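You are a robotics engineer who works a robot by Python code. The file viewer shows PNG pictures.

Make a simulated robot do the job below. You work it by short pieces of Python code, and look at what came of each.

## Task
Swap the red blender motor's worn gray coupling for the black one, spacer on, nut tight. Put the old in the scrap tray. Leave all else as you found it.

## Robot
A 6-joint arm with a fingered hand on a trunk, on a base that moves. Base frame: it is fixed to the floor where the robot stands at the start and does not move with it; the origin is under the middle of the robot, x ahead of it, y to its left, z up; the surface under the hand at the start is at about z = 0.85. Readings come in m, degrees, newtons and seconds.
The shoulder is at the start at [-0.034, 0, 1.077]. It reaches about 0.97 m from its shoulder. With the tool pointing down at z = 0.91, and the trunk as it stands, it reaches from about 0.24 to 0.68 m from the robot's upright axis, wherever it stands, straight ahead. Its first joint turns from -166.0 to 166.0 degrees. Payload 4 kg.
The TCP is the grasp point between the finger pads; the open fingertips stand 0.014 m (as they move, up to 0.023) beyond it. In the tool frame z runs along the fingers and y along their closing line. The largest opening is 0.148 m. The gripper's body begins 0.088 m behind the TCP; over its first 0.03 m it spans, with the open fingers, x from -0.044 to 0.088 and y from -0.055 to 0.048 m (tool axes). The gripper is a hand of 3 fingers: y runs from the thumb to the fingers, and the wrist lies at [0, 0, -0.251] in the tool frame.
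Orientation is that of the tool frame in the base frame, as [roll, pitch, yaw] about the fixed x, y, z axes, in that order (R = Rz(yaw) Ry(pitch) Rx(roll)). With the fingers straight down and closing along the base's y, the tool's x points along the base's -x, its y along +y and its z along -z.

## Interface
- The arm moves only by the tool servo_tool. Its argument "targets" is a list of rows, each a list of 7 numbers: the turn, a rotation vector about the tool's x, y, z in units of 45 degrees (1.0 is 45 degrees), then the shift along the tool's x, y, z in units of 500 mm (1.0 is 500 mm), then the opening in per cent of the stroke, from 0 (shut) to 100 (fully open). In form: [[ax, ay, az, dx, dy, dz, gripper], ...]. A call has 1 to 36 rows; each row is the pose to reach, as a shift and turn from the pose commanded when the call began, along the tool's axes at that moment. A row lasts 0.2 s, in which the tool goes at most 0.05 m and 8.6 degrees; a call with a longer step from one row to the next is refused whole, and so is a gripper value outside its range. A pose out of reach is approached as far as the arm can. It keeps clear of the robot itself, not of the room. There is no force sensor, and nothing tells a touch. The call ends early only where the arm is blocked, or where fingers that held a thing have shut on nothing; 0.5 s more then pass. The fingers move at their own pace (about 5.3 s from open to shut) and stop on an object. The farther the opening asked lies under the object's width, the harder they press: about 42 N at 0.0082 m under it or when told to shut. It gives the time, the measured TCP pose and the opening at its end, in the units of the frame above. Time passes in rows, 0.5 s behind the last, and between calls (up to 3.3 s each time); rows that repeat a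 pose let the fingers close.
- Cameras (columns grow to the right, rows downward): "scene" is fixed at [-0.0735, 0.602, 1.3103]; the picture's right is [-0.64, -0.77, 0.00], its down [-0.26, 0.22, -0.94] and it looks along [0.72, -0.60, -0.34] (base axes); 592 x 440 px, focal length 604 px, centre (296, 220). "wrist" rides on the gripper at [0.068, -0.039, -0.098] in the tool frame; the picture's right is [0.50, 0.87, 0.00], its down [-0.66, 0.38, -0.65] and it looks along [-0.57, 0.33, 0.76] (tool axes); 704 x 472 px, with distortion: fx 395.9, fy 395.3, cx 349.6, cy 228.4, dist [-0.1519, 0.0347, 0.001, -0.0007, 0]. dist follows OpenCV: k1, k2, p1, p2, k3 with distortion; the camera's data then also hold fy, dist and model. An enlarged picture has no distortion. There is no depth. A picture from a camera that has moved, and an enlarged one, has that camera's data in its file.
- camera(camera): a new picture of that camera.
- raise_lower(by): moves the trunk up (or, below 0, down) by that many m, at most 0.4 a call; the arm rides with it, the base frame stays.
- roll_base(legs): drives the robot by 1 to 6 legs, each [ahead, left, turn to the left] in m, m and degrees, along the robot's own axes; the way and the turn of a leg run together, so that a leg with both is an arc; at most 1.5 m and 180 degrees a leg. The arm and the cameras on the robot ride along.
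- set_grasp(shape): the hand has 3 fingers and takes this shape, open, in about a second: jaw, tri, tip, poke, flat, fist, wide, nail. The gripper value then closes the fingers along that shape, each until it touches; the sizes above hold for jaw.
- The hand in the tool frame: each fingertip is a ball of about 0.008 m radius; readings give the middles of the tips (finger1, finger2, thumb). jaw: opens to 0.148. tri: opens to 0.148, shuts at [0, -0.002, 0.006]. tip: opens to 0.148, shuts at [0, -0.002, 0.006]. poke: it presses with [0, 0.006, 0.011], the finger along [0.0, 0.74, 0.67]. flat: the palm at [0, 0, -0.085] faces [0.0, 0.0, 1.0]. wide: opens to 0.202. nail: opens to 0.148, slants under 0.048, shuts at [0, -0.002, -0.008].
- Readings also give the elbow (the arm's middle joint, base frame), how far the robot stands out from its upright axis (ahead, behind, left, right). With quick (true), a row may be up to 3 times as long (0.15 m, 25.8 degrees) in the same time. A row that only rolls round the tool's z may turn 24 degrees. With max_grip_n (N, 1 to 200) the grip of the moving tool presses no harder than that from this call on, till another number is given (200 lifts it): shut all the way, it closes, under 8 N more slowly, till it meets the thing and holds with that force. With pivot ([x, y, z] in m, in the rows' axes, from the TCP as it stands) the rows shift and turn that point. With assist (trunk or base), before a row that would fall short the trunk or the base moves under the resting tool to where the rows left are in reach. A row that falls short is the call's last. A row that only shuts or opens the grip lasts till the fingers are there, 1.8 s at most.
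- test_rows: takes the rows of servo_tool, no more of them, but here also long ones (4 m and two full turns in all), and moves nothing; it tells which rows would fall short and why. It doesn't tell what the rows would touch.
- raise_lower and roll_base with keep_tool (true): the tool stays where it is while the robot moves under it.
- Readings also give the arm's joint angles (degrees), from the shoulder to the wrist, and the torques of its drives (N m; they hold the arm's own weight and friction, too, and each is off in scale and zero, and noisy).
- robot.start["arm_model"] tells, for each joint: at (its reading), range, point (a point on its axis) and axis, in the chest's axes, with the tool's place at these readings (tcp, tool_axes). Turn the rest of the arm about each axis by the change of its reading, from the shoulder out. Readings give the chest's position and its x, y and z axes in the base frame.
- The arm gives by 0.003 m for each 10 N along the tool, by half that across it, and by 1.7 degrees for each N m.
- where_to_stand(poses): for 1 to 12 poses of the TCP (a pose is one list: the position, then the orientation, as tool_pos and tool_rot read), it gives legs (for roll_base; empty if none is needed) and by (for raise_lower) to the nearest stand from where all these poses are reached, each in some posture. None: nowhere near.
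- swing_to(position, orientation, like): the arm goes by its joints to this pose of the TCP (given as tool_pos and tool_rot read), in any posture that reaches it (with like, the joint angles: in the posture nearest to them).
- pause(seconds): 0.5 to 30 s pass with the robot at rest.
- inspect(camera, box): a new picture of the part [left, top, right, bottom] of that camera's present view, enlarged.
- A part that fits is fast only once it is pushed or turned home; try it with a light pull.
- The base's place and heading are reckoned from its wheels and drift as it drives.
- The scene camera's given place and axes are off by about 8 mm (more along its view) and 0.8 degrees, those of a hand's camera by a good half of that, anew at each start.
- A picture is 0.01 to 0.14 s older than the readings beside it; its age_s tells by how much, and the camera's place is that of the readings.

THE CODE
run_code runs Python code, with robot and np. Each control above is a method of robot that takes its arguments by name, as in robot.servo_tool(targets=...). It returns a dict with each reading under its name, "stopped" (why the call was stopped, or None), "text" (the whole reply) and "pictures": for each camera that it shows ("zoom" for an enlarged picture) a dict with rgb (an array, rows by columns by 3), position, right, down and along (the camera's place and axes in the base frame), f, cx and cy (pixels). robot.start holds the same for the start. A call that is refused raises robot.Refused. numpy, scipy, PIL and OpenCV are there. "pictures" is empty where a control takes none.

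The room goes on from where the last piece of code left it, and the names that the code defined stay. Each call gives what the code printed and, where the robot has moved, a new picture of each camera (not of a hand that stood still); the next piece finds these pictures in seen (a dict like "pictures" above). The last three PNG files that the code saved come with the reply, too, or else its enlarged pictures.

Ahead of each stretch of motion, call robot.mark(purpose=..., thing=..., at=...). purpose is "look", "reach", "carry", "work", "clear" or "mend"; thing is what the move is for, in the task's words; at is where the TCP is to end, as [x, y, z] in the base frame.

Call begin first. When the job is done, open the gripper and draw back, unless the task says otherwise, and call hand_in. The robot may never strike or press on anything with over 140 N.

Request:
begin()

```text
The code runs in /workdir/runs/start0.
time: 0.0
tool_pos: [0.3862, 0.0259, 1.155]
tool_rot: [180.0, 0.0, -179.9]
grip_width: 0.1478
shape: jaw
fingertips: [[0.0712, 0.0408, 0.0056], [-0.0711, 0.0413, 0.0051], [0.0, -0.082, 0.0053]]
joint angles: [-4.1, -3.7, 0.0, 97.2, -0.7, 76.9, -85.8]
joint torques: [-0.34, -11.61, 0.24, -7.72, -0.06, -0.14, 0.1]
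elbow: [0.0412, -0.0018, 1.446]
trunk travel left (down, up): [-0.23, 0.087]
robot x, y, heading: [-0.0046, -0.0005, 0.3]
stands out: [0.469, 0.301, 0.339, 0.26]
chest position: [-0.0638, -0.0015, 1.0829]
chest axes: [[0.9861, 0.0, -0.1662], [0.0, 1.0, 0.0], [0.1662, 0.0, 0.9861]]
at 0 s; pictures: scene, wrist
```

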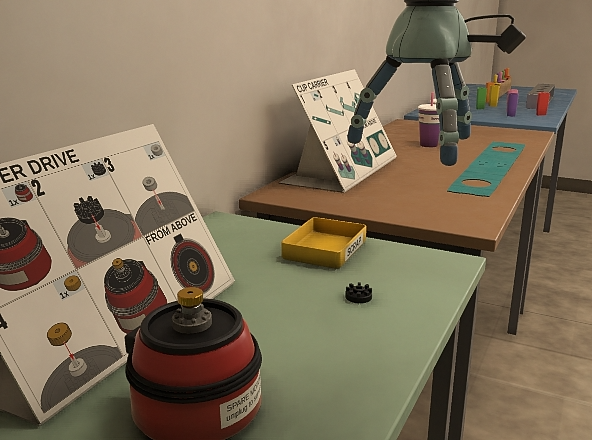

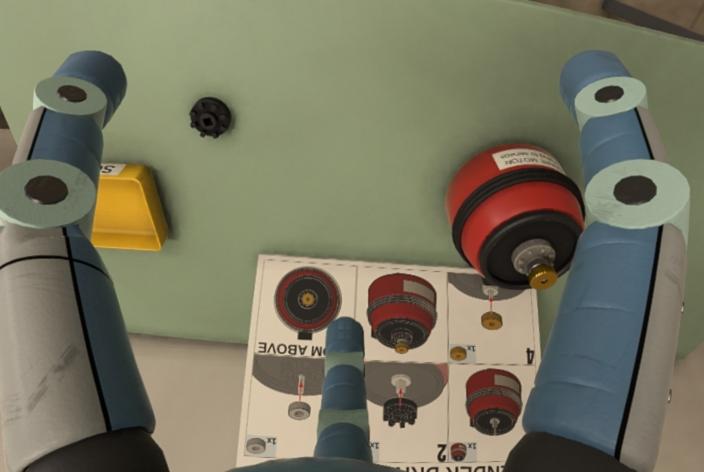

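```python
import cv2, json
from PIL import Image
print(robot.start.keys())
for k,v in robot.start['pictures'].items():
    print(k,{a:b for a,b in v.items() if a!='rgb'})
print(robot.start['arm_model'])
def insp(cam,box,name=None):
    r=robot.inspect(camera=cam,box=box)
    p=r['pictures']['zoom']
    if name: Image.fromarray(p['rgb']).save(name)
    return p
z1=insp('scene',[0,110,250,430],'a.png')
z2=insp('scene',[140,270,240,345],'b.png')
z3=insp('wrist',[230,240,560,472],'c.png')
print({a:b for a,b in z2.items() if a!='rgb'}, z2['rgb'].shape)
```

```text
dict_keys(['stopped', 'text', 'time', 'tool_pos', 'tool_rot', 'grip_width', 'shape', 'fingertips', 'joint angles', 'joint torques', 'elbow', 'trunk travel left (down, up)', 'robot x, y, heading', 'stands out', 'chest position', 'chest axes', 'pictures', 'arm_model'])
scene {'position': array([-0.0735,  0.602 ,  1.3103]), 'right': array([-0.6408, -0.7677,  0.    ]), 'down': array([-0.2597,  0.2168, -0.941 ]), 'along': array([ 0.7224, -0.603 , -0.3383]), 'f': 604.4, 'cx': 296.0, 'cy': 220.0, 'age_s': 0.121}
wrist {'position': array([ 0.3181, -0.0144,  1.2522]), 'right': array([-4.994e-01,  8.663e-01, -8.000e-04]), 'down': array([0.6557, 0.3786, 0.6533]), 'along': array([ 0.5663,  0.3256, -0.7571]), 'f': 395.9, 'cx': 349.6, 'cy': 228.4, 'fy': 395.3, 'dist': array([-0.1519,  0.0347,  0.001 , -0.0007,  0.    ]), 'model': 'radial', 'age_s': 0.126}
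{'at': [-4.06, -3.65, 0.0, 97.15, -0.69, 76.94, -85.84], 'range': [[-164.0, 164.0], [-84.0, 118.0], [0.0, 0.0], [2.0, 147.0], [-164.0, 164.0], [-115.0, 115.0], [-172.0, 172.0]], 'point': [[0.03, 0.0, -0.1675], [0.03, 0.0, 0.0], [0.0229, -0.0005, 0.1121], [0.0441, 0.001, 0.3761], [0.1565, 0.009, 0.4073], [0.3905, 0.0256, 0.3929], [0.4021, 0.0256, 0.3239]], 'axis': [[0.0, 0.0, -1.0], [-0.0708, 0.9975, 0.0], [0.0, 0.0, 0.0], [-0.0708, 0.9975, 0.0], [0.9956, 0.0706, -0.0611], [-0.0715, 0.9974, -0.012], [0.1666, 0.0, -0.986]], 'slides': [False, False, False, False, False, False, False], 'tcp': [0.4322, 0.0256, 0.1457], 'tool_axes': [[-0.986, 0.0, -0.1666], [0.0, 1.0, 0.0001], [0.1666, 0.0, -0.986]]}
{'position': array([-0.0735,  0.602 ,  1.3103]), 'right': array([-0.6408, -0.7677,  0.    ]), 'down': array([-0.2597,  0.2168, -0.941 ]), 'along': array([ 0.7224, -0.603 , -0.3383]), 'f': 3546.1, 'cx': 917.9, 'cy': -293.3, 'age_s': 0.121} (440, 592, 3)
at 0 s; pictures: a.png, b.png, c.png
```

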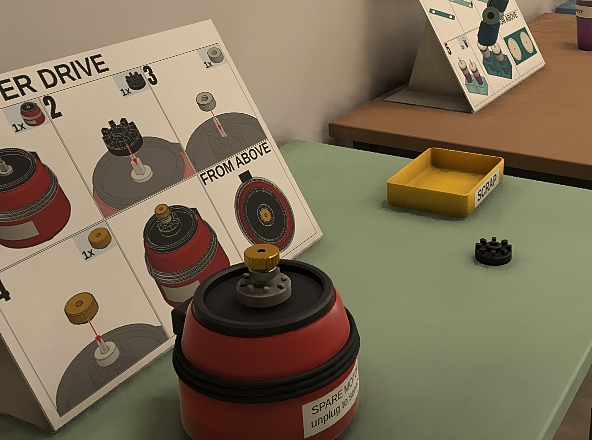

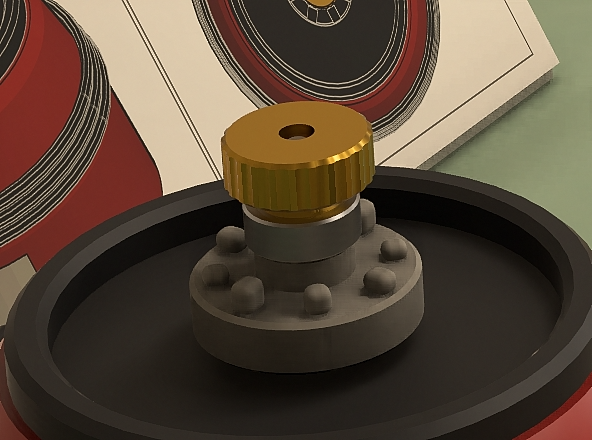

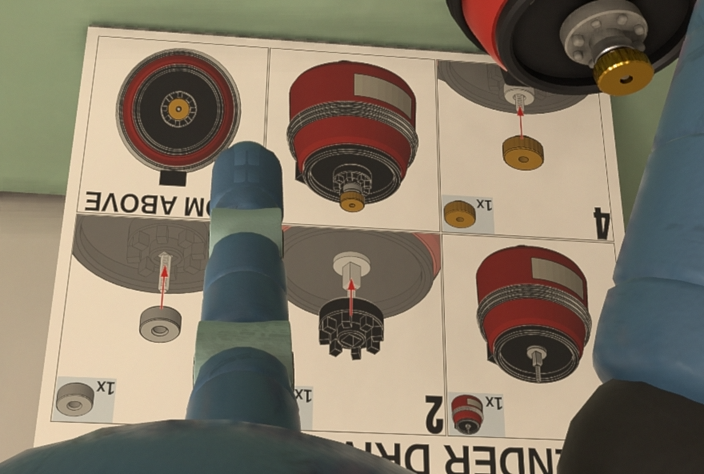

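```python
z4=insp('scene',[325,268,392,318],'a.png')
z5=insp('wrist',[165,87,255,147],'b.png')
z6=insp('wrist',[480,215,600,295],'c.png')
```

```text
at 0 s; pictures: a.png, b.png, c.png
```

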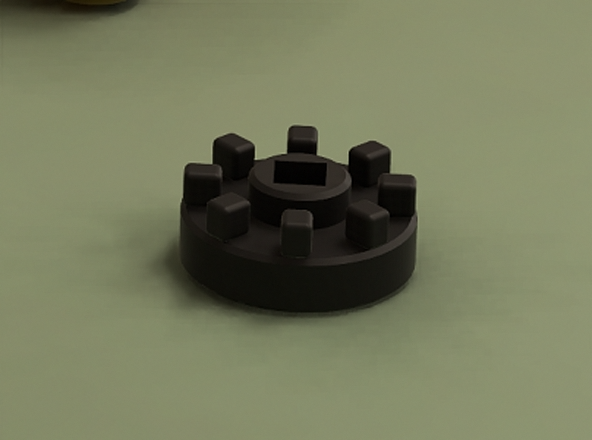

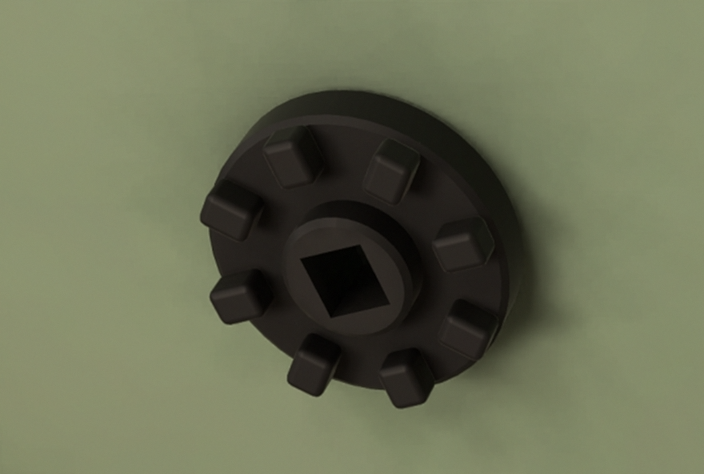

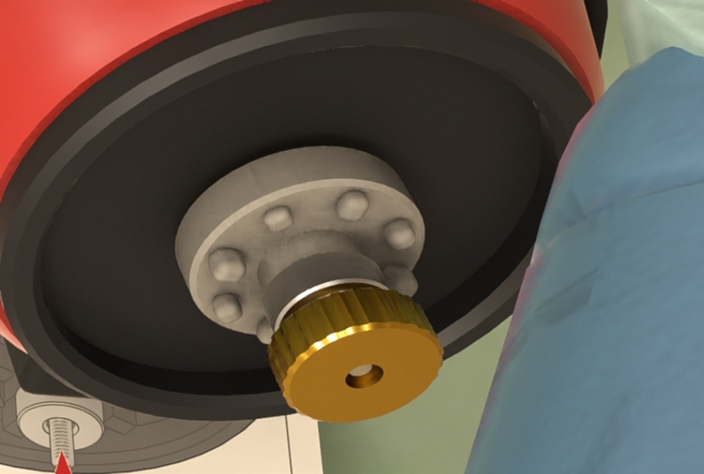

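```python
z7=insp('scene',[40,160,150,260],'a.png')
z8=insp('wrist',[350,360,460,435],'b.png')
z9=insp('scene',[190,360,290,440],'c.png')
```

```text
at 0 s; pictures: a.png, b.png, c.png
```

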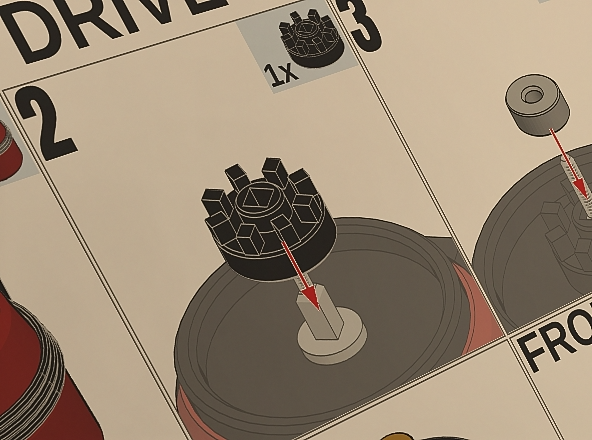

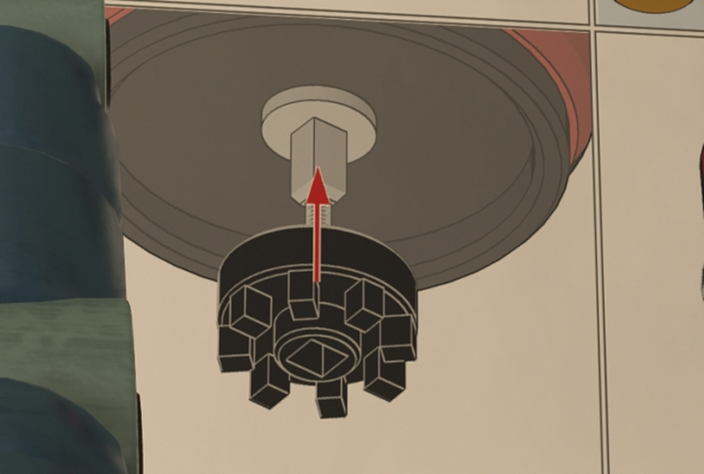

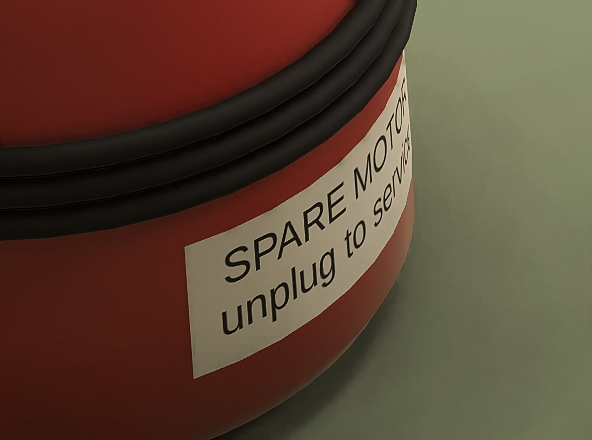

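```python
from scipy.spatial.transform import Rotation as Rot
from scipy.optimize import least_squares
np.set_printoptions(precision=4,suppress=True,linewidth=150)
def ray(p,u,v):
    fy=p.get('fy',p['f'])
    if p.get('dist') is not None:
        K=np.array([[p['f'],0,p['cx']],[0,fy,p['cy']],[0,0,1]])
        x,y=cv2.undistortPointsIter(np.array([[[u,v]]],float),K,np.array(p['dist']),None,None,(3,50,1e-9))[0,0]
    else: x,y=(u-p['cx'])/p['f'],(v-p['cy'])/fy
    d=p['right']*x+p['down']*y+p['along']
    return np.array(p['position']),d/np.linalg.norm(d)
def tri(*rays):
    A=np.zeros((3,3));b=np.zeros(3)
    for o,d in rays:
        M=np.eye(3)-np.outer(d,d);A+=M;b+=M@o
    x=np.linalg.solve(A,b)
    return x,[float(np.linalg.norm(np.cross(x-o,d))) for o,d in rays]
def onz(p,u,v,z):
    o,d=ray(p,u,v);return o+d*(z-o[2])/d[2]
def proj(p,X):
    X=np.atleast_2d(X)-p['position']
    x=X@p['right']/(X@p['along']);y=X@p['down']/(X@p['along'])
    if p.get('dist') is not None:
        k1,k2,p1,p2,k3=p['dist'];r2=x*x+y*y;s=1+k1*r2+k2*r2**2+k3*r2**3
        x,y=x*s+2*p1*x*y+p2*(r2+2*x*x),y*s+p1*(r2+2*y*y)+2*p2*x*y
    return np.c_[p['f']*x+p['cx'],p.get('fy',p['f'])*y+p['cy']]
nut=tri(ray(z2,296,131),ray(z6,364,376));print(nut)
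blk=tri(ray(z4,300,173),ray(z5,345,281));print(blk)
d=np.dot(nut[0]-z2['position'],z2['along']);s=d/z2['f'];print('scale',s,'nut',153*s,'spacer',118*s,'coup',234*s)
d=np.dot(blk[0]-z4['position'],z4['along']);s=d/z4['f'];print('scale',s,'coup',237*s)
S0=robot.start['pictures']['scene'];W0=robot.start['pictures']['wrist']
print('sheet corner',tri(ray(S0,235,280),ray(W0,259,254)))
for uv in [(281,243),(314,217),(367,225),(340,253)]: print(onz(S0,*uv,0.88))
for uv in [(486,258),(397,440),(215,212),(41,422)]: print(onz(S0,*uv,0.85))
print(robot.start['text'])
```

```text
(array([0.4727, 0.2995, 1.0008]), [0.0028949118655157203, 0.002894911865515847])
(array([ 0.5515, -0.0553,  0.8676]), [0.0002457800026349972, 0.0002457800026348825])
scale 0.00019222610776785067 nut 0.029410594488481153 spacer 0.02268268071660638 coup 0.044980909217677056
scale 0.00018755054091709384 coup 0.04444947819735124
sheet corner (array([0.7256, 0.0708, 0.8541]), [0.0028658867008697657, 0.0028658867008697604])
[ 0.7643 -0.0602  0.88  ]
[ 0.8353 -0.2066  0.88  ]
[ 0.7284 -0.2576  0.88  ]
[ 0.657  -0.1125  0.88  ]
[ 0.5109 -0.36    0.85  ]
[0.2786 0.1609 0.85  ]
[ 1.0732 -0.1085  0.85  ]
[0.5653 0.4563 0.85  ]
time: 0.0
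tool_pos: [0.3862, 0.0259, 1.155]
tool_rot: [180.0, 0.0, -179.9]
grip_width: 0.1478
shape: jaw
fingertips: [[0.0712, 0.0408, 0.0056], [-0.0711, 0.0413, 0.0051], [0.0, -0.082, 0.0053]]
joint angles: [-4.1, -3.7, 0.0, 97.2, -0.7, 76.9, -85.8]
joint torques: [-0.34, -11.61, 0.24, -7.72, -0.06, -0.14, 0.1]
elbow: [0.0412, -0.0018, 1.446]
trunk travel left (down, up): [-0.23, 0.087]
robot x, y, heading: [-0.0046, -0.0005, 0.3]
stands out: [0.469, 0.301, 0.339, 0.26]
chest position: [-0.0638, -0.0015, 1.0829]
chest axes: [[0.9861, 0.0, -0.1662], [0.0, 1.0, 0.0], [0.1662, 0.0, 0.9861]]
at 0 s; pictures: none, as the robot has not moved
```

```python
def tiles(cam,nx,ny):
    W,H=(704,472) if cam=='wrist' else (592,440)
    out=[]
    for j in range(ny):
        for i in range(nx):
            out.append(insp(cam,[int(i*W/nx),int(j*H/ny),int((i+1)*W/nx),int((j+1)*H/ny)]))
    return out
VW=[dict(r=robot.start,t=tiles('wrist',3,3))]
VS=tiles('scene',3,3)
za=insp('scene',[25,310,125,385],'a.png')
zb=insp('scene',[270,205,380,280],'b.png')
zc=insp('wrist',[80,150,200,260],'c.png')
r=robot.camera(camera='wrist');print(r['text'],r.keys())
```

```text
taken dict_keys(['stopped', 'text', 'taken', 'pictures'])
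at 0 s; pictures: a.png, b.png, c.png
```

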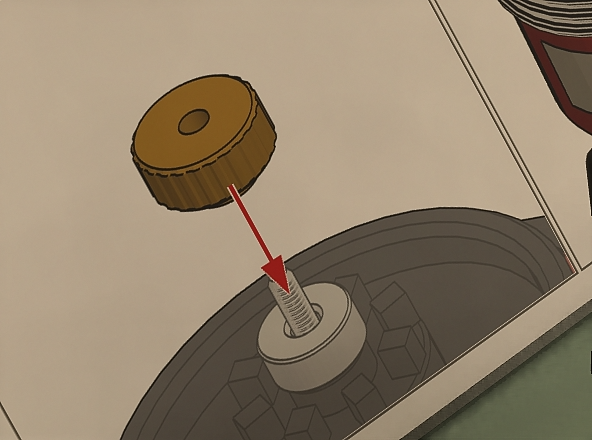

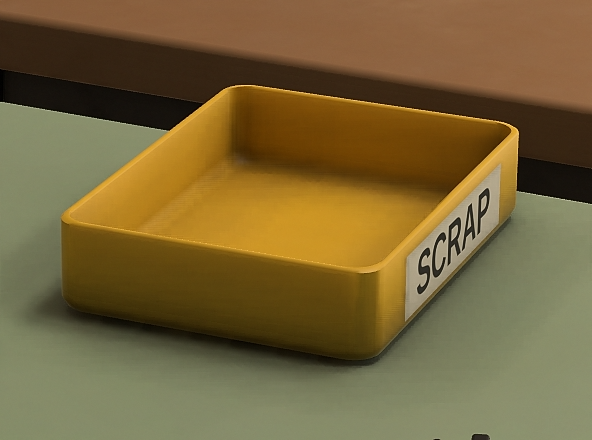

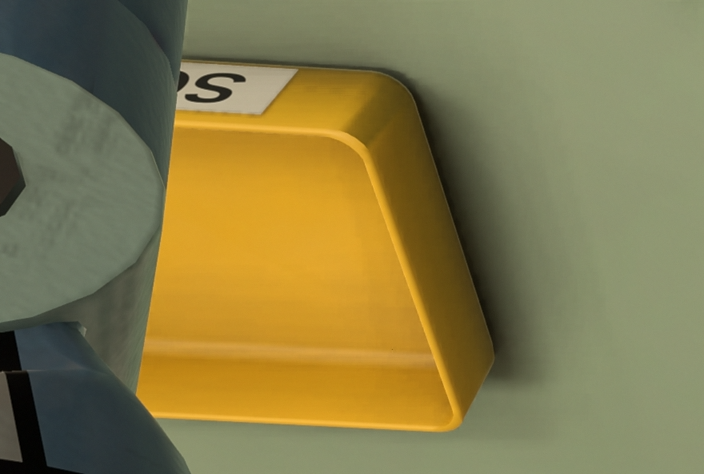

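```python
print('tray',tri(ray(zb,66,218),ray(zc,455,424)),tri(ray(zb,372,270),ray(zc,352,137)))
def Rof(r): return Rot.from_euler('xyz',r['tool_rot'],degrees=True)
def Rdown(yaw): return Rot.from_euler('xyz',[180,0,yaw],degrees=True)
class C: pass
cmd=C(); cmd.p=np.array(robot.start['tool_pos'],float); cmd.R=Rof(robot.start); cmd.g=100.; cmd.yaw=-179.9
last=robot.start; LOG=[]
def pct(w): return float(np.clip(w/0.148*100,0,100))
def mkrows(poses):
    rows=[]
    for p,R,g in poses:
        rv=(cmd.R.inv()*R).as_rotvec(degrees=True)/45
        d=cmd.R.inv().apply(np.array(p)-cmd.p)/0.5
        rows.append([float(x) for x in (*rv,*d,g)])
    return rows
def show(r):
    print({k:r[k] for k in ['stopped','time','tool_pos','tool_rot','grip_width']})
    print('  tips',r['fingertips']);print('  q',r['joint angles'],'tau',r['joint torques'])
def send(poses,quiet=False,**kw):
    global last
    r=robot.servo_tool(targets=mkrows(poses),**kw)
    cmd.p,cmd.R,cmd.g=np.array(poses[-1][0],float),poses[-1][1],poses[-1][2]
    last=r;LOG.append((cmd.p.copy(),cmd.R,cmd.g,{k:v for k,v in r.items() if k!='pictures'}))
    if not quiet or r['stopped']: show(r)
    if r['stopped']: print(r['text'])
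    return r
for name,p,y in [('nut',[0.473,0.30,1.06],-180),('black',[0.5515,-0.055,0.866],-180),('tray',[0.73,-0.16,0.89],-180),('tray2',[0.70,-0.15,0.875],-180)]:
    print(name,robot.test_rows(targets=mkrows([(p,Rdown(y),50)]))['text'])
print(robot.where_to_stand(poses=[[0.473,0.30,1.06,180,0,180],[0.73,-0.16,0.88,180,0,180],[0.5515,-0.055,0.866,180,0,180]])['text'])
```

```text
tray (array([ 0.754 , -0.0567,  0.8843]), [0.0018941784930234908, 0.001894178493023289]) (array([ 0.6516, -0.1057,  0.8855]), [0.00069234817204648, 0.0006923481720467197])
nut every row is in reach
fingertips at the last pose, as now bent (base frame): [[0.403, 0.341, 1.053], [0.545, 0.34, 1.053], [0.474, 0.217, 1.053]]
black every row is in reach
fingertips at the last pose, as now bent (base frame): [[0.481, -0.014, 0.859], [0.623, -0.015, 0.859], [0.552, -0.138, 0.859]]
tray would fall short: row 1 (row 1: the arm is stretched; short by 0.082 m and 0.0 degrees; no clear posture reaches the last pose from here; it does with the base 0.2 m ahead and 0.0 to the left; it does with the tool turned by [0.0, -30.0, 0.0] degrees about the base axes; with assist the robot looks for a place from which the rows are in reach)
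fingertips at the last pose, as now bent (base frame): [[0.659, -0.12, 0.883], [0.801, -0.12, 0.883], [0.73, -0.243, 0.883]]
tray2 would fall short: row 1 (row 1: the arm is stretched; short by 0.039 m and 0.0 degrees; no clear posture reaches the last pose from here; it does with the base 0.1 m ahead and 0.0 to the left; it does with the tool turned by [0.0, -30.0, 0.0] degrees about the base axes; with assist the robot looks for a place from which the rows are in reach)
fingertips at the last pose, as now bent (base frame): [[0.629, -0.11, 0.868], [0.771, -0.11, 0.868], [0.7, -0.233, 0.868]]
legs: [[0.225, 0.0, 0.0]]
by: 0.0
at 0 s; pictures: scene, wrist
```

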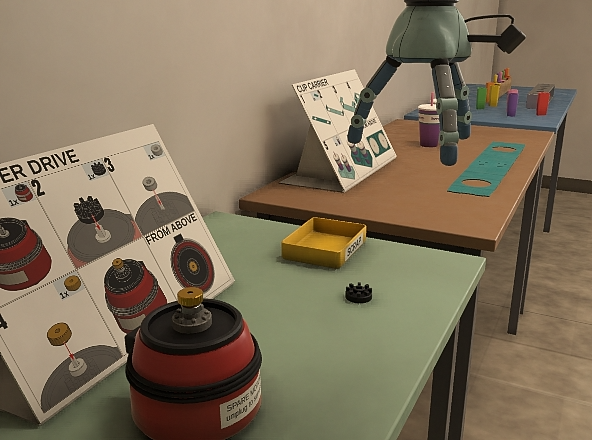

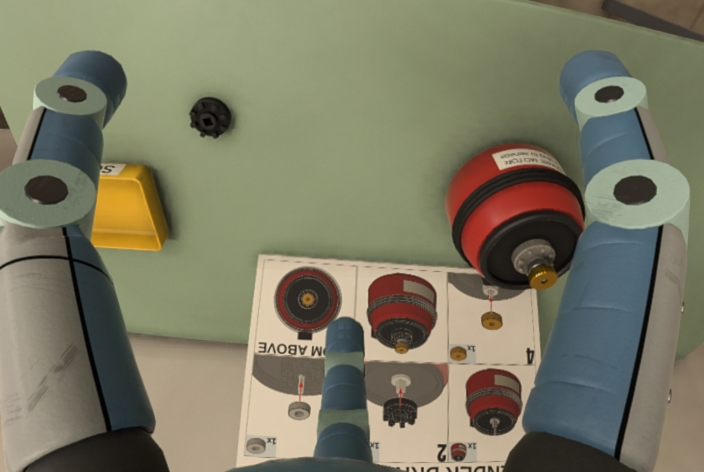

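```python
AM=robot.start['arm_model']
def fk(q,r=None):
    r=r or last
    R=np.eye(3);t=np.zeros(3)
    for i in range(7):
        a=np.array(AM['axis'][i]);n=np.linalg.norm(a)
        if n==0: continue
        Ri=Rot.from_rotvec(a/n*np.radians(q[i]-AM['at'][i])).as_matrix();p=np.array(AM['point'][i])
        t=t+R@(p-Ri@p);R=R@Ri
    p=R@np.array(AM['tcp'])+t;T=R@np.array(AM['tool_axes']).T
    Cx=np.array(r['chest axes']).T
    return Cx@p+np.array(r['chest position']),Rot.from_matrix(Cx@T)
def ik(p,R,q0):
    def f(q):
        pp,RR=fk(q);return np.r_[(pp-p)*1000,(RR.inv()*R).as_rotvec(degrees=True),q[2]]
    s=least_squares(f,q0);return s.x,s.cost
print(ik([0.4727,0.2995,1.0],Rdown(-398),[-30,10,0,80,0,80,160]))
def ease(n):
    # trapezoid speed profile, n steps
    k=max(1,min(3,n//3));v=np.ones(n)
    for i in range(k): v[i]=min(v[i],(i+1)/(k+1));v[n-1-i]=min(v[n-1-i],(i+1)/(k+1))
    return np.cumsum(v)/v.sum()
def line(p,yaw=None,g=None,step=0.035,ang=8.3,nmin=1):
    p=np.array(p,float);yaw=cmd.yaw if yaw is None else yaw;g=cmd.g if g is None else g
    L=np.linalg.norm(p-cmd.p);A=abs(yaw-cmd.yaw);n=nmin
    while True:
        s=ease(n);m=np.diff(np.r_[0,s]).max()
        if m*L<=step and m*A<=ang: break
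        n+=1
    return [(cmd.p+(p-cmd.p)*t,Rdown(cmd.yaw+(yaw-cmd.yaw)*t),g) for t in s],yaw
def go(p,yaw=None,g=None,step=0.035,ang=8.3,nmin=1,**kw):
    ps,y=line(p,yaw,g,step,ang,nmin);r=send(ps,**kw);cmd.yaw=y;return r
def boxat(cam,X,half,r=None):
    p=robot.camera(camera=cam)['pictures'][cam];u,v=proj(p,X)[0]
    W,H=(704,472) if cam=='wrist' else (592,440)
    hw=half;hh=half*H/W
    u=np.clip(u,hw,W-hw);v=np.clip(v,hh,H-hh)
    return [int(round(u-hw)),int(round(v-hh)),int(round(u+hw)),int(round(v+hh))]
def look(cam,X,half,name=None): return insp(cam,boxat(cam,X,half),name)
N=np.array([0.4727,0.2995,1.0008])
robot.mark(purpose='reach',thing='nut',at=[0.4727,0.2995,1.002])
r=go([0.4655,0.277,1.10],yaw=-300,g=pct(0.055))
h1=look('wrist',N,70,'a.png');VW.append(dict(r=r,t=tiles('wrist',3,3)))
r=go([0.4727,0.2995,1.035],yaw=-398,g=pct(0.055))
h2=look('wrist',N,100,'b.png');VW.append(dict(r=r,t=tiles('wrist',3,3)))
h2s=look('scene',N+[0,0,0.01],70,'c.png')
```

```text
(array([-32.5726,  29.1551,   0.    ,  76.0213,  -5.5796,  66.8414, 162.4103]), np.float64(5.177723965437235e-26))
{'stopped': None, 'time': 4.0, 'tool_pos': [0.4664, 0.2758, 1.0978], 'tool_rot': [179.8, -0.1, 59.7], 'grip_width': 0.0552}
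  tips [[0.031, 0.0179, 0.0056], [-0.031, 0.0177, 0.0061], [-0.0009, -0.0347, 0.0057]]
  q [-31.8, 22.6, 0.0, 70.3, -5.2, 78.8, 62.7] tau [-1.7, -19.4, 0.41, -7.67, 0.02, -0.25, 0.11]
{'stopped': None, 'time': 7.5, 'tool_pos': [0.4734, 0.2994, 1.0342], 'tool_rot': [180.0, 0.0, -38.2], 'grip_width': 0.0554}
  tips [[0.031, 0.0179, 0.0056], [-0.031, 0.0177, 0.0061], [-0.0009, -0.0347, 0.0057]]
  q [-32.6, 27.6, 0.0, 72.9, -5.4, 71.5, 162.2] tau [-1.78, -20.61, 0.4, -8.24, -0.02, -0.13, 0.13]
at 7 s; pictures: scene, wrist, a.png, b.png, c.png
```

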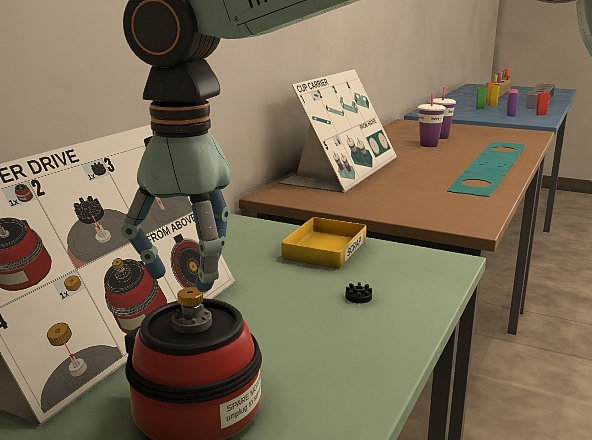

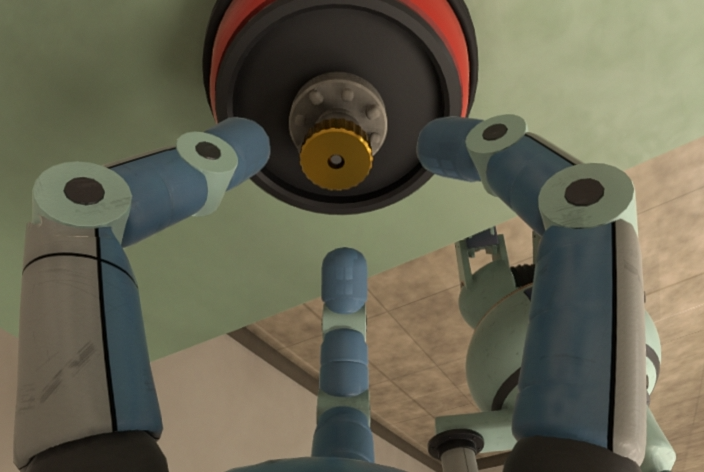

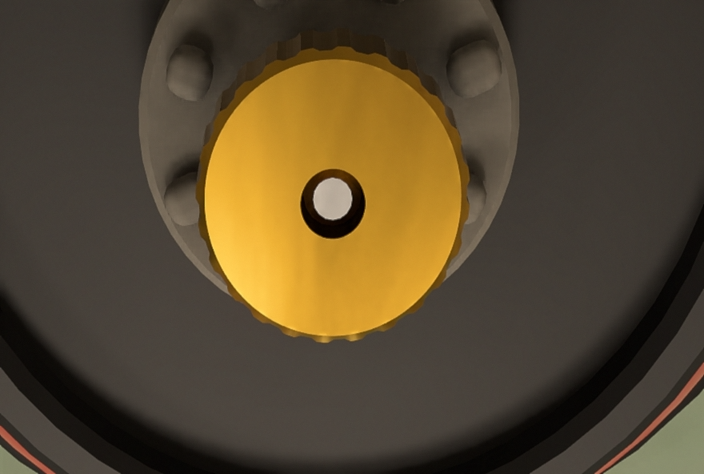

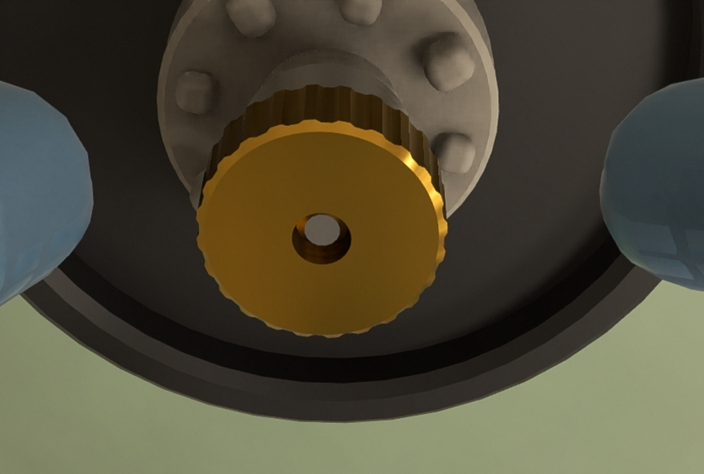

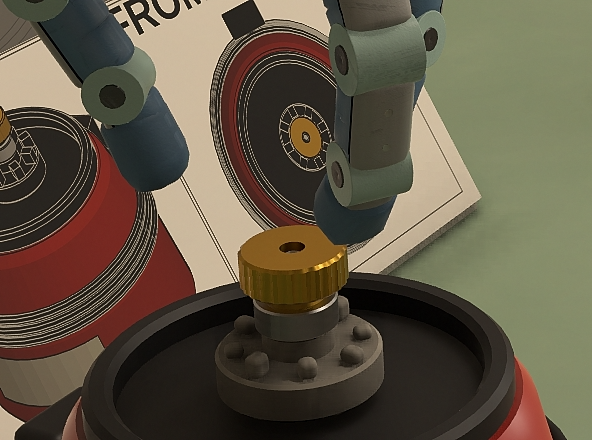

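```python
def camR(p): return np.c_[p['right'],p['down'],p['along']]
for v in VW:
    r=v['r'];p=r['pictures'].get('wrist') if r.get('pictures') else None
    t=v['t'][0]
    print(r['tool_pos'], None if p is None else p['position'], t['position'], v['t'][-1]['position'])
    if p is not None:
        print(Rof(r).inv().apply(p['position']-np.array(r['tool_pos'])), (Rof(r).inv().as_matrix()@camR(p)).T.round(4).tolist())
print(h1['position'],h2['position'])
print(tri(ray(z6,364,376),ray(h1,333,204),ray(h2,321.5,238)))
print(tri(ray(h1,333,204),ray(h2,321.5,238)))
print(tri(ray(z2,296,131),ray(h2,321.5,238)))
def mosaic(ts,name,n=3):
    im=np.vstack([np.hstack([t['rgb'] for t in ts[j*n:(j+1)*n]]) for j in range(n)])
    Image.fromarray(im).resize((im.shape[1]*2//3,im.shape[0]*2//3)).save(name)
mosaic(VW[1]['t'],'a.png')
f2=insp('wrist',[200,100,490,295],'b.png')
```

```text
[0.3862, 0.0259, 1.155] [ 0.3181 -0.0144  1.2522] [ 0.3181 -0.0144  1.2522] [ 0.3181 -0.0144  1.2522]
[ 0.0682 -0.0402 -0.0972] [[0.4979, 0.8672, 0.0008], [-0.6564, 0.3775, -0.6533], [-0.5669, 0.3246, 0.7571]]
[0.4664, 0.2758, 1.0978] None [0.4673 0.3554 1.1973] [0.4673 0.3554 1.1973]
[0.4734, 0.2994, 1.0342] None [0.5517 0.2861 1.1318] [0.5517 0.2861 1.1318]
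[0.4673 0.3554 1.1973] [0.5517 0.2861 1.1318]
(array([0.4717, 0.3026, 0.9962]), [0.0011216651686209432, 0.0005456830691077066, 0.0007502550789110927])
(array([0.4713, 0.3029, 0.9966]), [0.00026149007415038236, 0.00026149007415043294])
(array([0.4746, 0.3014, 1.0029]), [0.0010403589287121516, 0.0010403589287119731])
at 7 s; pictures: a.png, b.png
```

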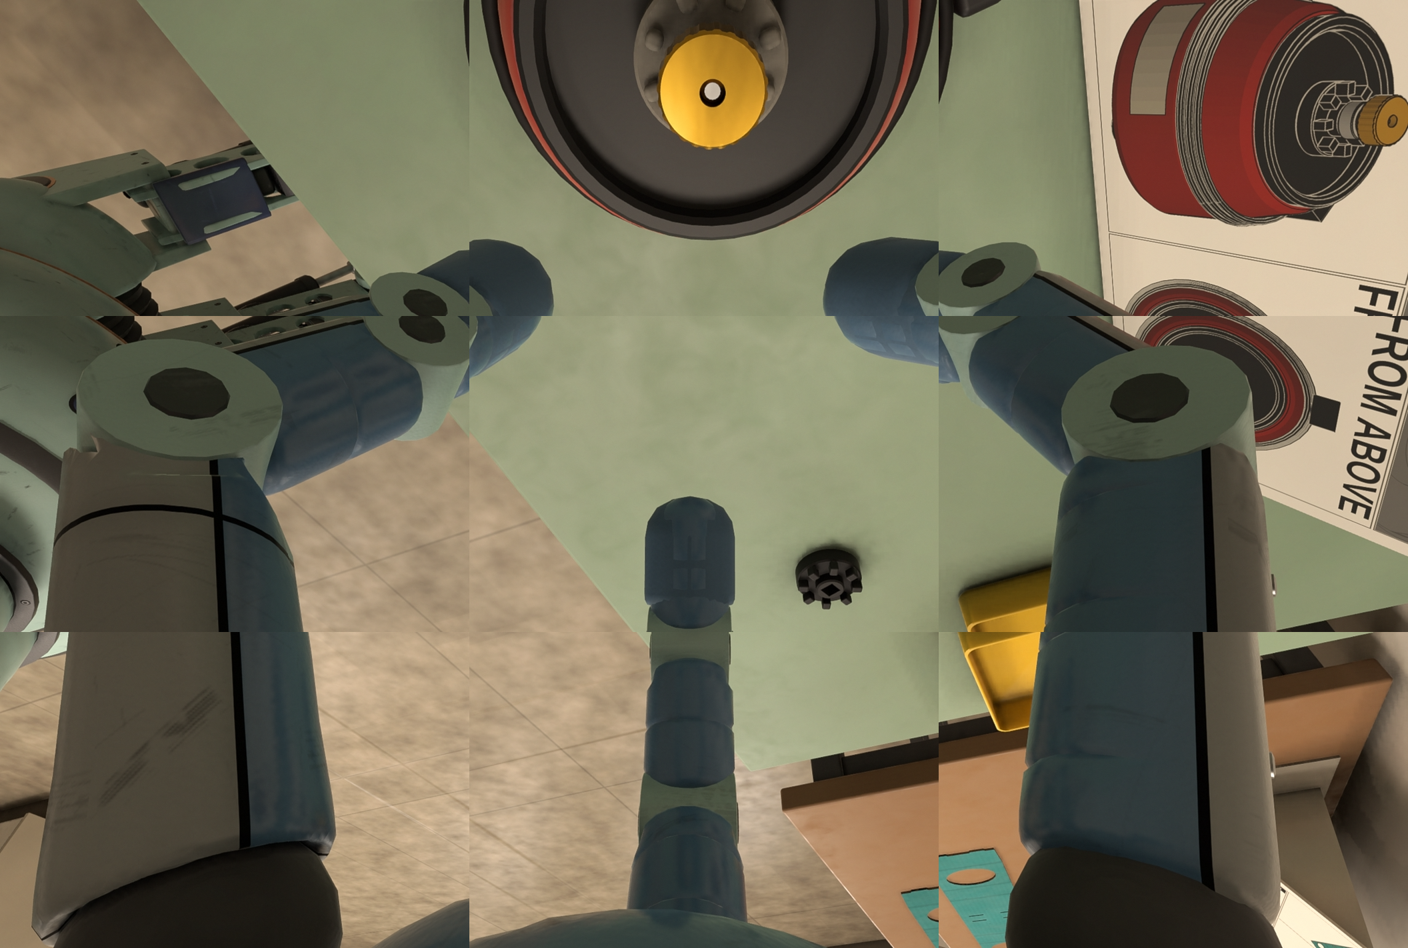

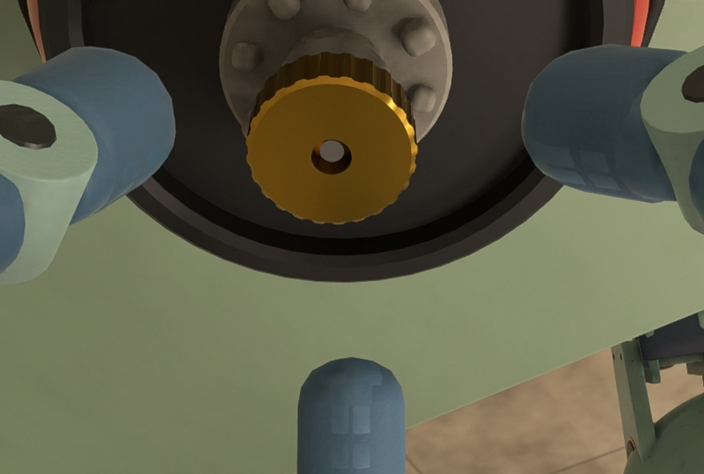

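```python
# nominal mount
a=np.radians(30);Mr=np.array([np.sin(a),np.cos(a),0]);el=np.arcsin(0.6533)
Ma=np.array([-np.cos(a)*np.sin(el),np.sin(a)*np.sin(el),np.cos(el)]);Md=np.cross(Ma,Mr)
MR=np.c_[Mr,Md,Ma];Mt=np.array([0.068,-0.0393,-0.0978])
def toolpose(p):
    R=Rot.from_matrix(camR(p)@MR.T);return p['position']-R.apply(Mt),R
for p in (z6,h1,h2):
    t,R=toolpose(p);print(t,R.as_euler('xyz',degrees=True))
tp,TR=toolpose(h2)
tips=np.array(last['fingertips']);print(proj(f2,tp+TR.apply(tips)));print(proj(h2s,tp+TR.apply(tips)))
print([ (np.dot(tp+TR.apply(t)-f2['position'],f2['along'])/f2['f']*rr) for t,rr in zip(tips,(72,53,72))])
Image.fromarray(VW[1]['t'][4]['rgb']).save('a.png');Image.fromarray(VW[1]['t'][2]['rgb']).save('b.png')
s2=insp('scene',[135,240,235,314],'c.png');print(proj(s2,tp+TR.apply(tips)))
```

```text
[0.3862 0.0248 1.1544] [-179.9564    0.0222  179.9598]
[0.4674 0.2768 1.0996] [179.8068  -0.0416  59.835 ]
[0.4739 0.2973 1.034 ] [179.9885   0.0321 -38.243 ]
[[606.5602 143.6073]
 [362.2886 425.594 ]
 [126.0199 152.2461]]
[[377.479  109.2248]
 [350.9324 209.0779]
 [164.2322 160.2876]]
[np.float64(0.009179221460648177), np.float64(0.008785229777094051), np.float64(0.009252520378880379)]
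[[445.565  118.2574]
 [408.3992 258.0532]
 [147.016  189.7461]]
at 7 s; pictures: a.png, b.png, c.png
```

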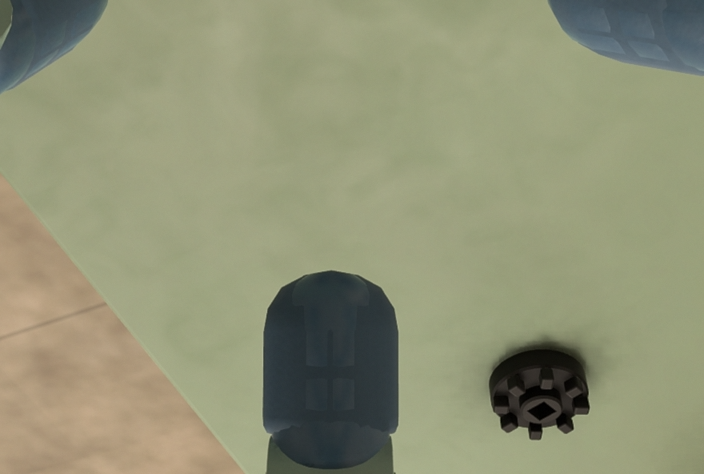

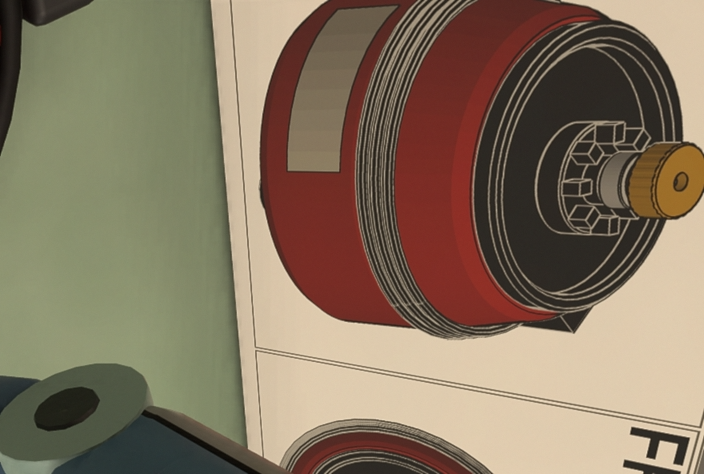

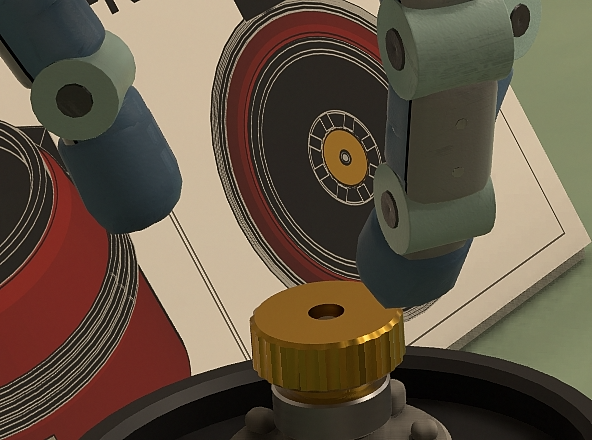

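```python
POSE={0:(np.array(robot.start['tool_pos']),Rof(robot.start)),1:(LOG[0][0],LOG[0][1]),2:(LOG[1][0],LOG[1][1])}
def fuse(cp,cR,r,pic):
    t,R=toolpose(pic);return (2*np.array(cp)+np.array(r['tool_pos'])+t)/4,Rot.concatenate([R,Rof(r)]).mean()
POSE={i:fuse(*POSE[i],VW[i]['r'],VW[i]['t'][0]) for i in POSE}
OBS=[('nut',0,z6,364,376,1),('nut',1,h1,333,204,1),('nut',2,h2,321.5,238,1),('nut','s',z2,296,131,1),
('blk',0,z5,345,281,2),('blk','s',z4,300,173,2),('blk',1,VW[1]['t'][4],541.5,410.5,1),
('dn',1,VW[1]['t'][2],681,181,1),('dn',0,z3,351.5,203,1),('dn','s',z1,161.5,207.5,1),
('cc',1,VW[1]['t'][2],256,349,1),('cc',0,z3,269,49,1),
('fa',0,z3,178.5,109,1),('fa','s',s2,346,157,1),
('sc',0,z3,88,26,1),('sc','s',z2,557,63,3),
('tr1',0,zc,455,424,10),('tr1','s',zb,66,218,10),('tr2',0,zc,352,137,10),('tr2','s',zb,372,270,10)]
TOBS=[(tips[0],2,'w',f2,595,117,12),(tips[1],2,'w',f2,351,409,9),(tips[2],2,'w',f2,103,119,12),(tips[2],2,'s',s2,135,186,6),(tips[1],2,'s',s2,407,260,6)]
def wcam(pic,p,R,he):
    Rc=R.as_matrix()@Rot.from_rotvec(he[3:]).as_matrix()@MR
    q=dict(pic);q.update(position=np.array(p)+R.apply(Mt+he[:3]),right=Rc[:,0],down=Rc[:,1],along=Rc[:,2]);return q
def scam(pic,se):
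    Rc=Rot.from_rotvec(se[3:]).as_matrix()@camR(S0)
    q=dict(pic);q.update(position=S0['position']+se[:3],right=Rc[:,0],down=Rc[:,1],along=Rc[:,2]);return q
def BA(verbose=True):
    global HE,SE,PT,PV
    names=sorted({o[0] for o in OBS});vs=list(POSE)
    X0=[tri(*[ray(o[2],o[3],o[4]) for o in OBS if o[0]==n])[0] for n in names]
    def un(x):
        he,se=x[:6],x[6:12];pv={v:(POSE[v][0]+x[12+6*i:15+6*i],Rot.from_rotvec(x[15+6*i:18+6*i])*POSE[v][1]) for i,v in enumerate(vs)}
        return he,se,pv,dict(zip(names,x[12+6*len(vs):].reshape(-1,3)))
    def f(x):
        he,se,pv,P=un(x);res=[]
        for n,v,pic,u,w,s in OBS:
            c=scam(pic,se) if v=='s' else wcam(pic,*pv[v],he);res+=list((proj(c,P[n])[0]-(u,w))/s)
        for t,v,k,pic,u,w,s in TOBS:
            c=scam(pic,se) if k=='s' else wcam(pic,*pv[v],he);res+=list((proj(c,pv[v][0]+pv[v][1].apply(t))[0]-(u,w))/s)
        res+=list(he[:3]/0.003)+list(he[3:]/0.006)+list(se[:3]/0.007)+list(se[3:]/0.012)
        res+=list(x[12:12+6*len(vs)]/np.tile([.0005]*3+[.0015]*3,len(vs)))
        return np.array(res)
    s=least_squares(f,np.r_[np.zeros(12+6*len(vs)),np.ravel(X0)],x_scale=0.001)
    HE,SE,PV,PT=un(s.x);sd=np.sqrt(np.diag(np.linalg.inv(s.jac.T@s.jac)))
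    if verbose:
        print('cost',s.cost,'HE',HE,sd[:6],'\nSE',SE);print(s.fun[:2*(len(OBS)+len(TOBS))].round(1))
        for i,n in enumerate(names): print(n,PT[n],sd[12+6*len(vs)+3*i:][:3])
BA()
```

```text
cost 6.706858565879774 HE [ 0.0006  0.002  -0.0018 -0.0056 -0.0068  0.0014] [0.0008 0.0006 0.0013 0.0022 0.0023 0.003 ] 
SE [ 0.0064 -0.0073 -0.0048 -0.0019  0.0004  0.0068]
[ 0.  -0.  -0.  -0.   0.1 -0.  -0.1 -0.1  0.  -0.1 -0.1  0.  -0.   0.1 -0.1 -0.2 -0.4  1.1  0.5  0.7  0.1  0.1  0.2 -0.2  0.  -0.7 -0.2 -0.2 -0.
  0.2  0.2  0.2 -0.   0.1  0.1  0.1 -0.   0.1  0.   0.  -0.5  0.6 -0.1 -0.2  0.7  1.2  0.9  0.4 -0.3 -0.1]
blk [ 0.5542 -0.0505  0.8697] [0.0011 0.0012 0.0018]
cc [0.6725 0.2058 0.8645] [0.0012 0.0009 0.0018]
dn [0.6982 0.2901 0.9617] [0.0015 0.001  0.0014]
fa [0.7245 0.1559 0.9071] [0.0017 0.0011 0.0017]
nut [0.4719 0.3021 1.0046] [0.0005 0.0005 0.0009]
sc [0.729  0.0754 0.8554] [0.0021 0.0012 0.0023]
tr1 [ 0.7582 -0.0526  0.8855] [0.0068 0.0035 0.0053]
tr2 [ 0.6559 -0.1017  0.8862] [0.0056 0.0035 0.0053]
at 7 s; pictures: none, as the robot has not moved
```

```python
def circ(c,r,n=90,R=None):
    t=np.linspace(0,2*np.pi,n);P=np.c_[r*np.cos(t),r*np.sin(t),0*t]
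    if R is not None: P=R.apply(P)
    return P+np.array(c)
def overlay(c,curves,name,sc=2,gain=1.0):
    im=cv2.resize(np.clip(255*(c['rgb']/255.)**(1/gain),0,255).astype(np.uint8),None,fx=sc,fy=sc,interpolation=cv2.INTER_CUBIC)
    cols=[(0,255,255),(255,0,255),(0,255,0),(255,60,60),(80,120,255),(255,255,255),(255,255,0)]
    for i,P in enumerate(curves):
        for u,v in (proj(c,P)+0.5)*sc-0.5:
            if abs(u)<1e4 and abs(v)<1e4: cv2.circle(im,(int(round(u)),int(round(v))),1,cols[i%7],-1)
    Image.fromarray(im).save(name)
N=PT['nut'].copy();c=scam(z2,SE)
def front(c,ctr,u,v,r):
    o,d=ray(c,u,v);D=np.linalg.norm((ctr-o)[:2])-r;return o[2]+d[2]*D/np.linalg.norm(d[:2])
s=np.dot(N-c['position'],c['along'])/c['f'];print(s)
for n,u,v,r in [('nut side top',303,168,.0140),('nut bottom',303,210,.014),('boss bottom',303,223,.009),('spacer top',303,229,.011),('spacer bot',304,262,.011),('hub bot',305,290,.010),('disc top',308,335,.022),('disc bot',310,371,.022)]:
    print(n,front(c,N,u,v,r)-N[2])
overlay(c,[circ(N+[0,0,dz],r) for dz,r in [(0,.0033),(0,.0132),(-.0105,.014),(-.015,.011),(-.023,.011),(-.030,.022),(-.040,.022)]],'a.png')
overlay(wcam(h1,*PV[1],HE),[circ(N+[0,0,dz],r) for dz,r in [(0,.0033),(0,.0132),(-.0105,.014),(-.030,.022)]],'b.png')
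```

```text
0.00018842230456094392
nut side top -0.0008221058692927663
nut bottom -0.009466636392676087
boss bottom -0.014769812577830721
spacer top -0.014975414973994128
spacer bot -0.02189996238982661
hub bot -0.028361885555436284
disc top -0.03124529581397839
disc bot -0.03885073128014738
at 7 s; pictures: a.png, b.png
```

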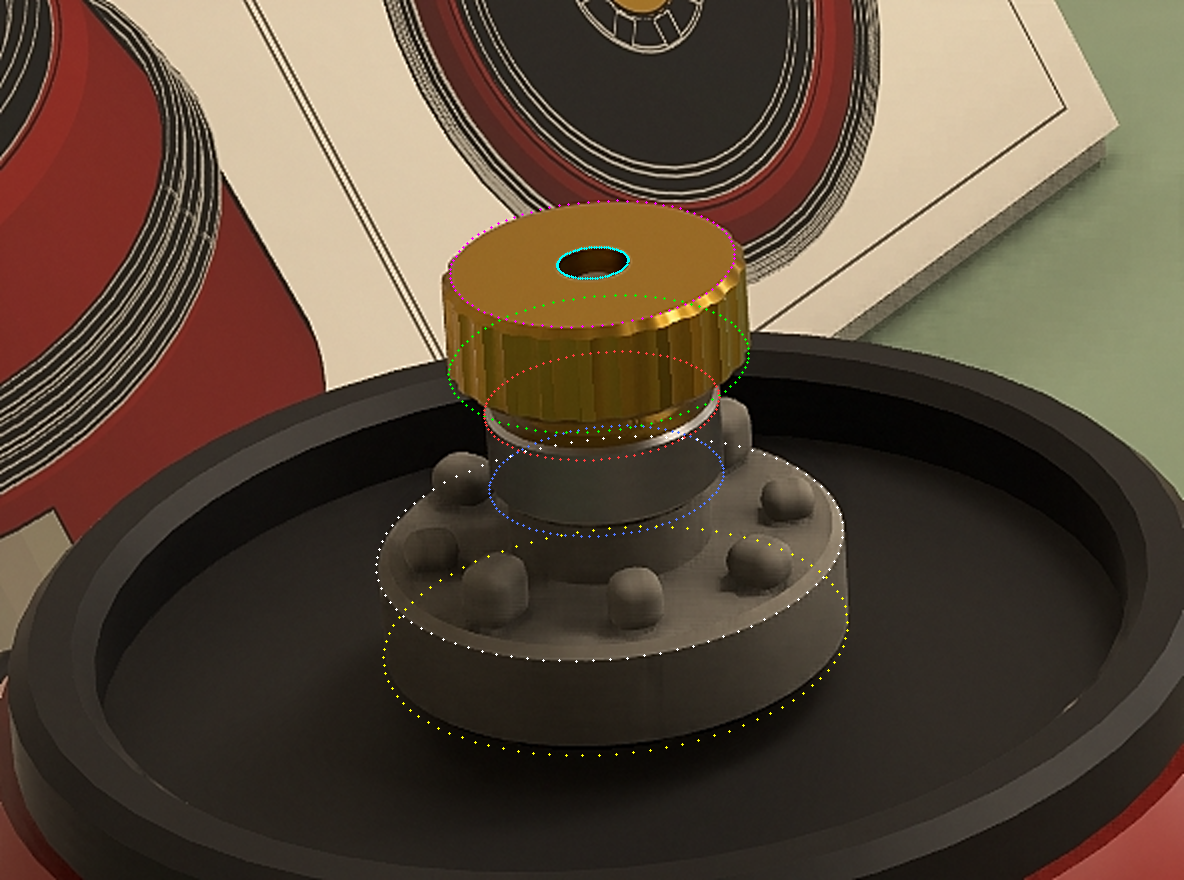

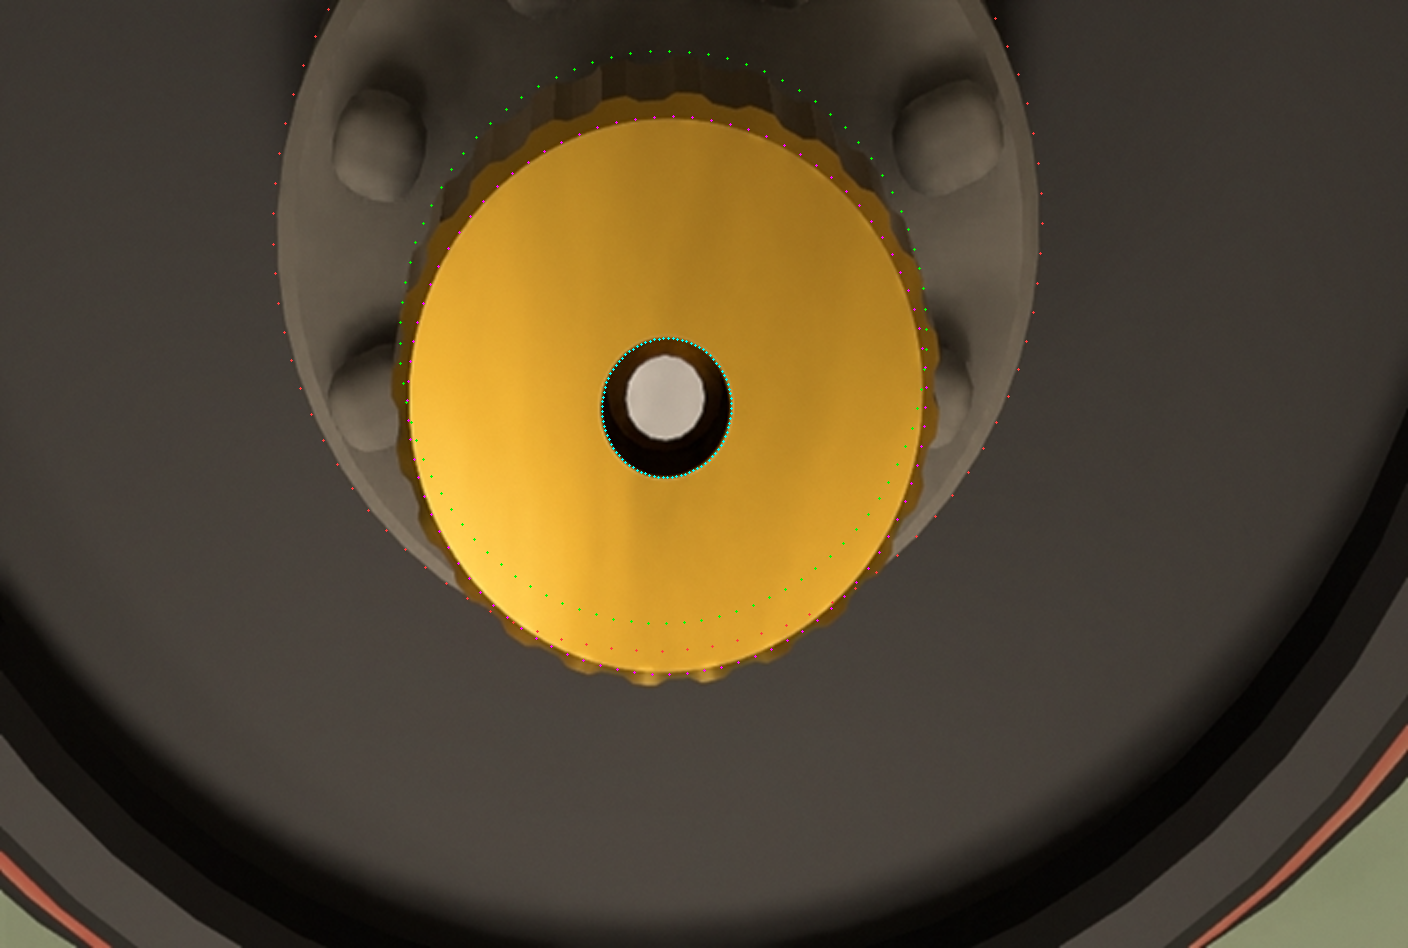

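```python
A=np.array([0.4717,0.3024])
robot.mark(purpose='reach',thing='nut',at=[*A,1.005])
ps,y=line([*A,1.005],g=pct(0.040),step=0.012)
ps+=[(ps[-1][0],ps[-1][1],0)]
r=send(ps,max_grip_n=20)
def tipc(r):
    T=np.array(r['fingertips']);s=least_squares(lambda x:np.hypot(*(T[:,:2]-x[:2]).T)-x[2],[0,0,.02]).x
    return s*1000,T[:,2].mean()*1000
print(tipc(r))
SB=[140,255,240,329]
g1=look('wrist',N,120,'a.png');g1s=insp('scene',SB,'b.png')
```

```text
{'stopped': None, 'time': 10.1, 'tool_pos': [0.4732, 0.3018, 1.0037], 'tool_rot': [180.0, 0.0, -38.2], 'grip_width': 0.0241}
  tips [[0.0164, 0.0076, 0.005], [-0.0178, 0.0098, 0.0061], [0.0002, -0.0183, 0.0046]]
  q [-32.7, 29.0, 0.0, 75.4, -5.5, 67.6, 162.6] tau [-2.11, -21.05, 0.67, -7.92, 0.02, -0.19, 0.08]
(array([-1.2207,  0.605 , 18.9584]), np.float64(5.2333333333333325))
at 10 s; pictures: scene, wrist, a.png, b.png
```

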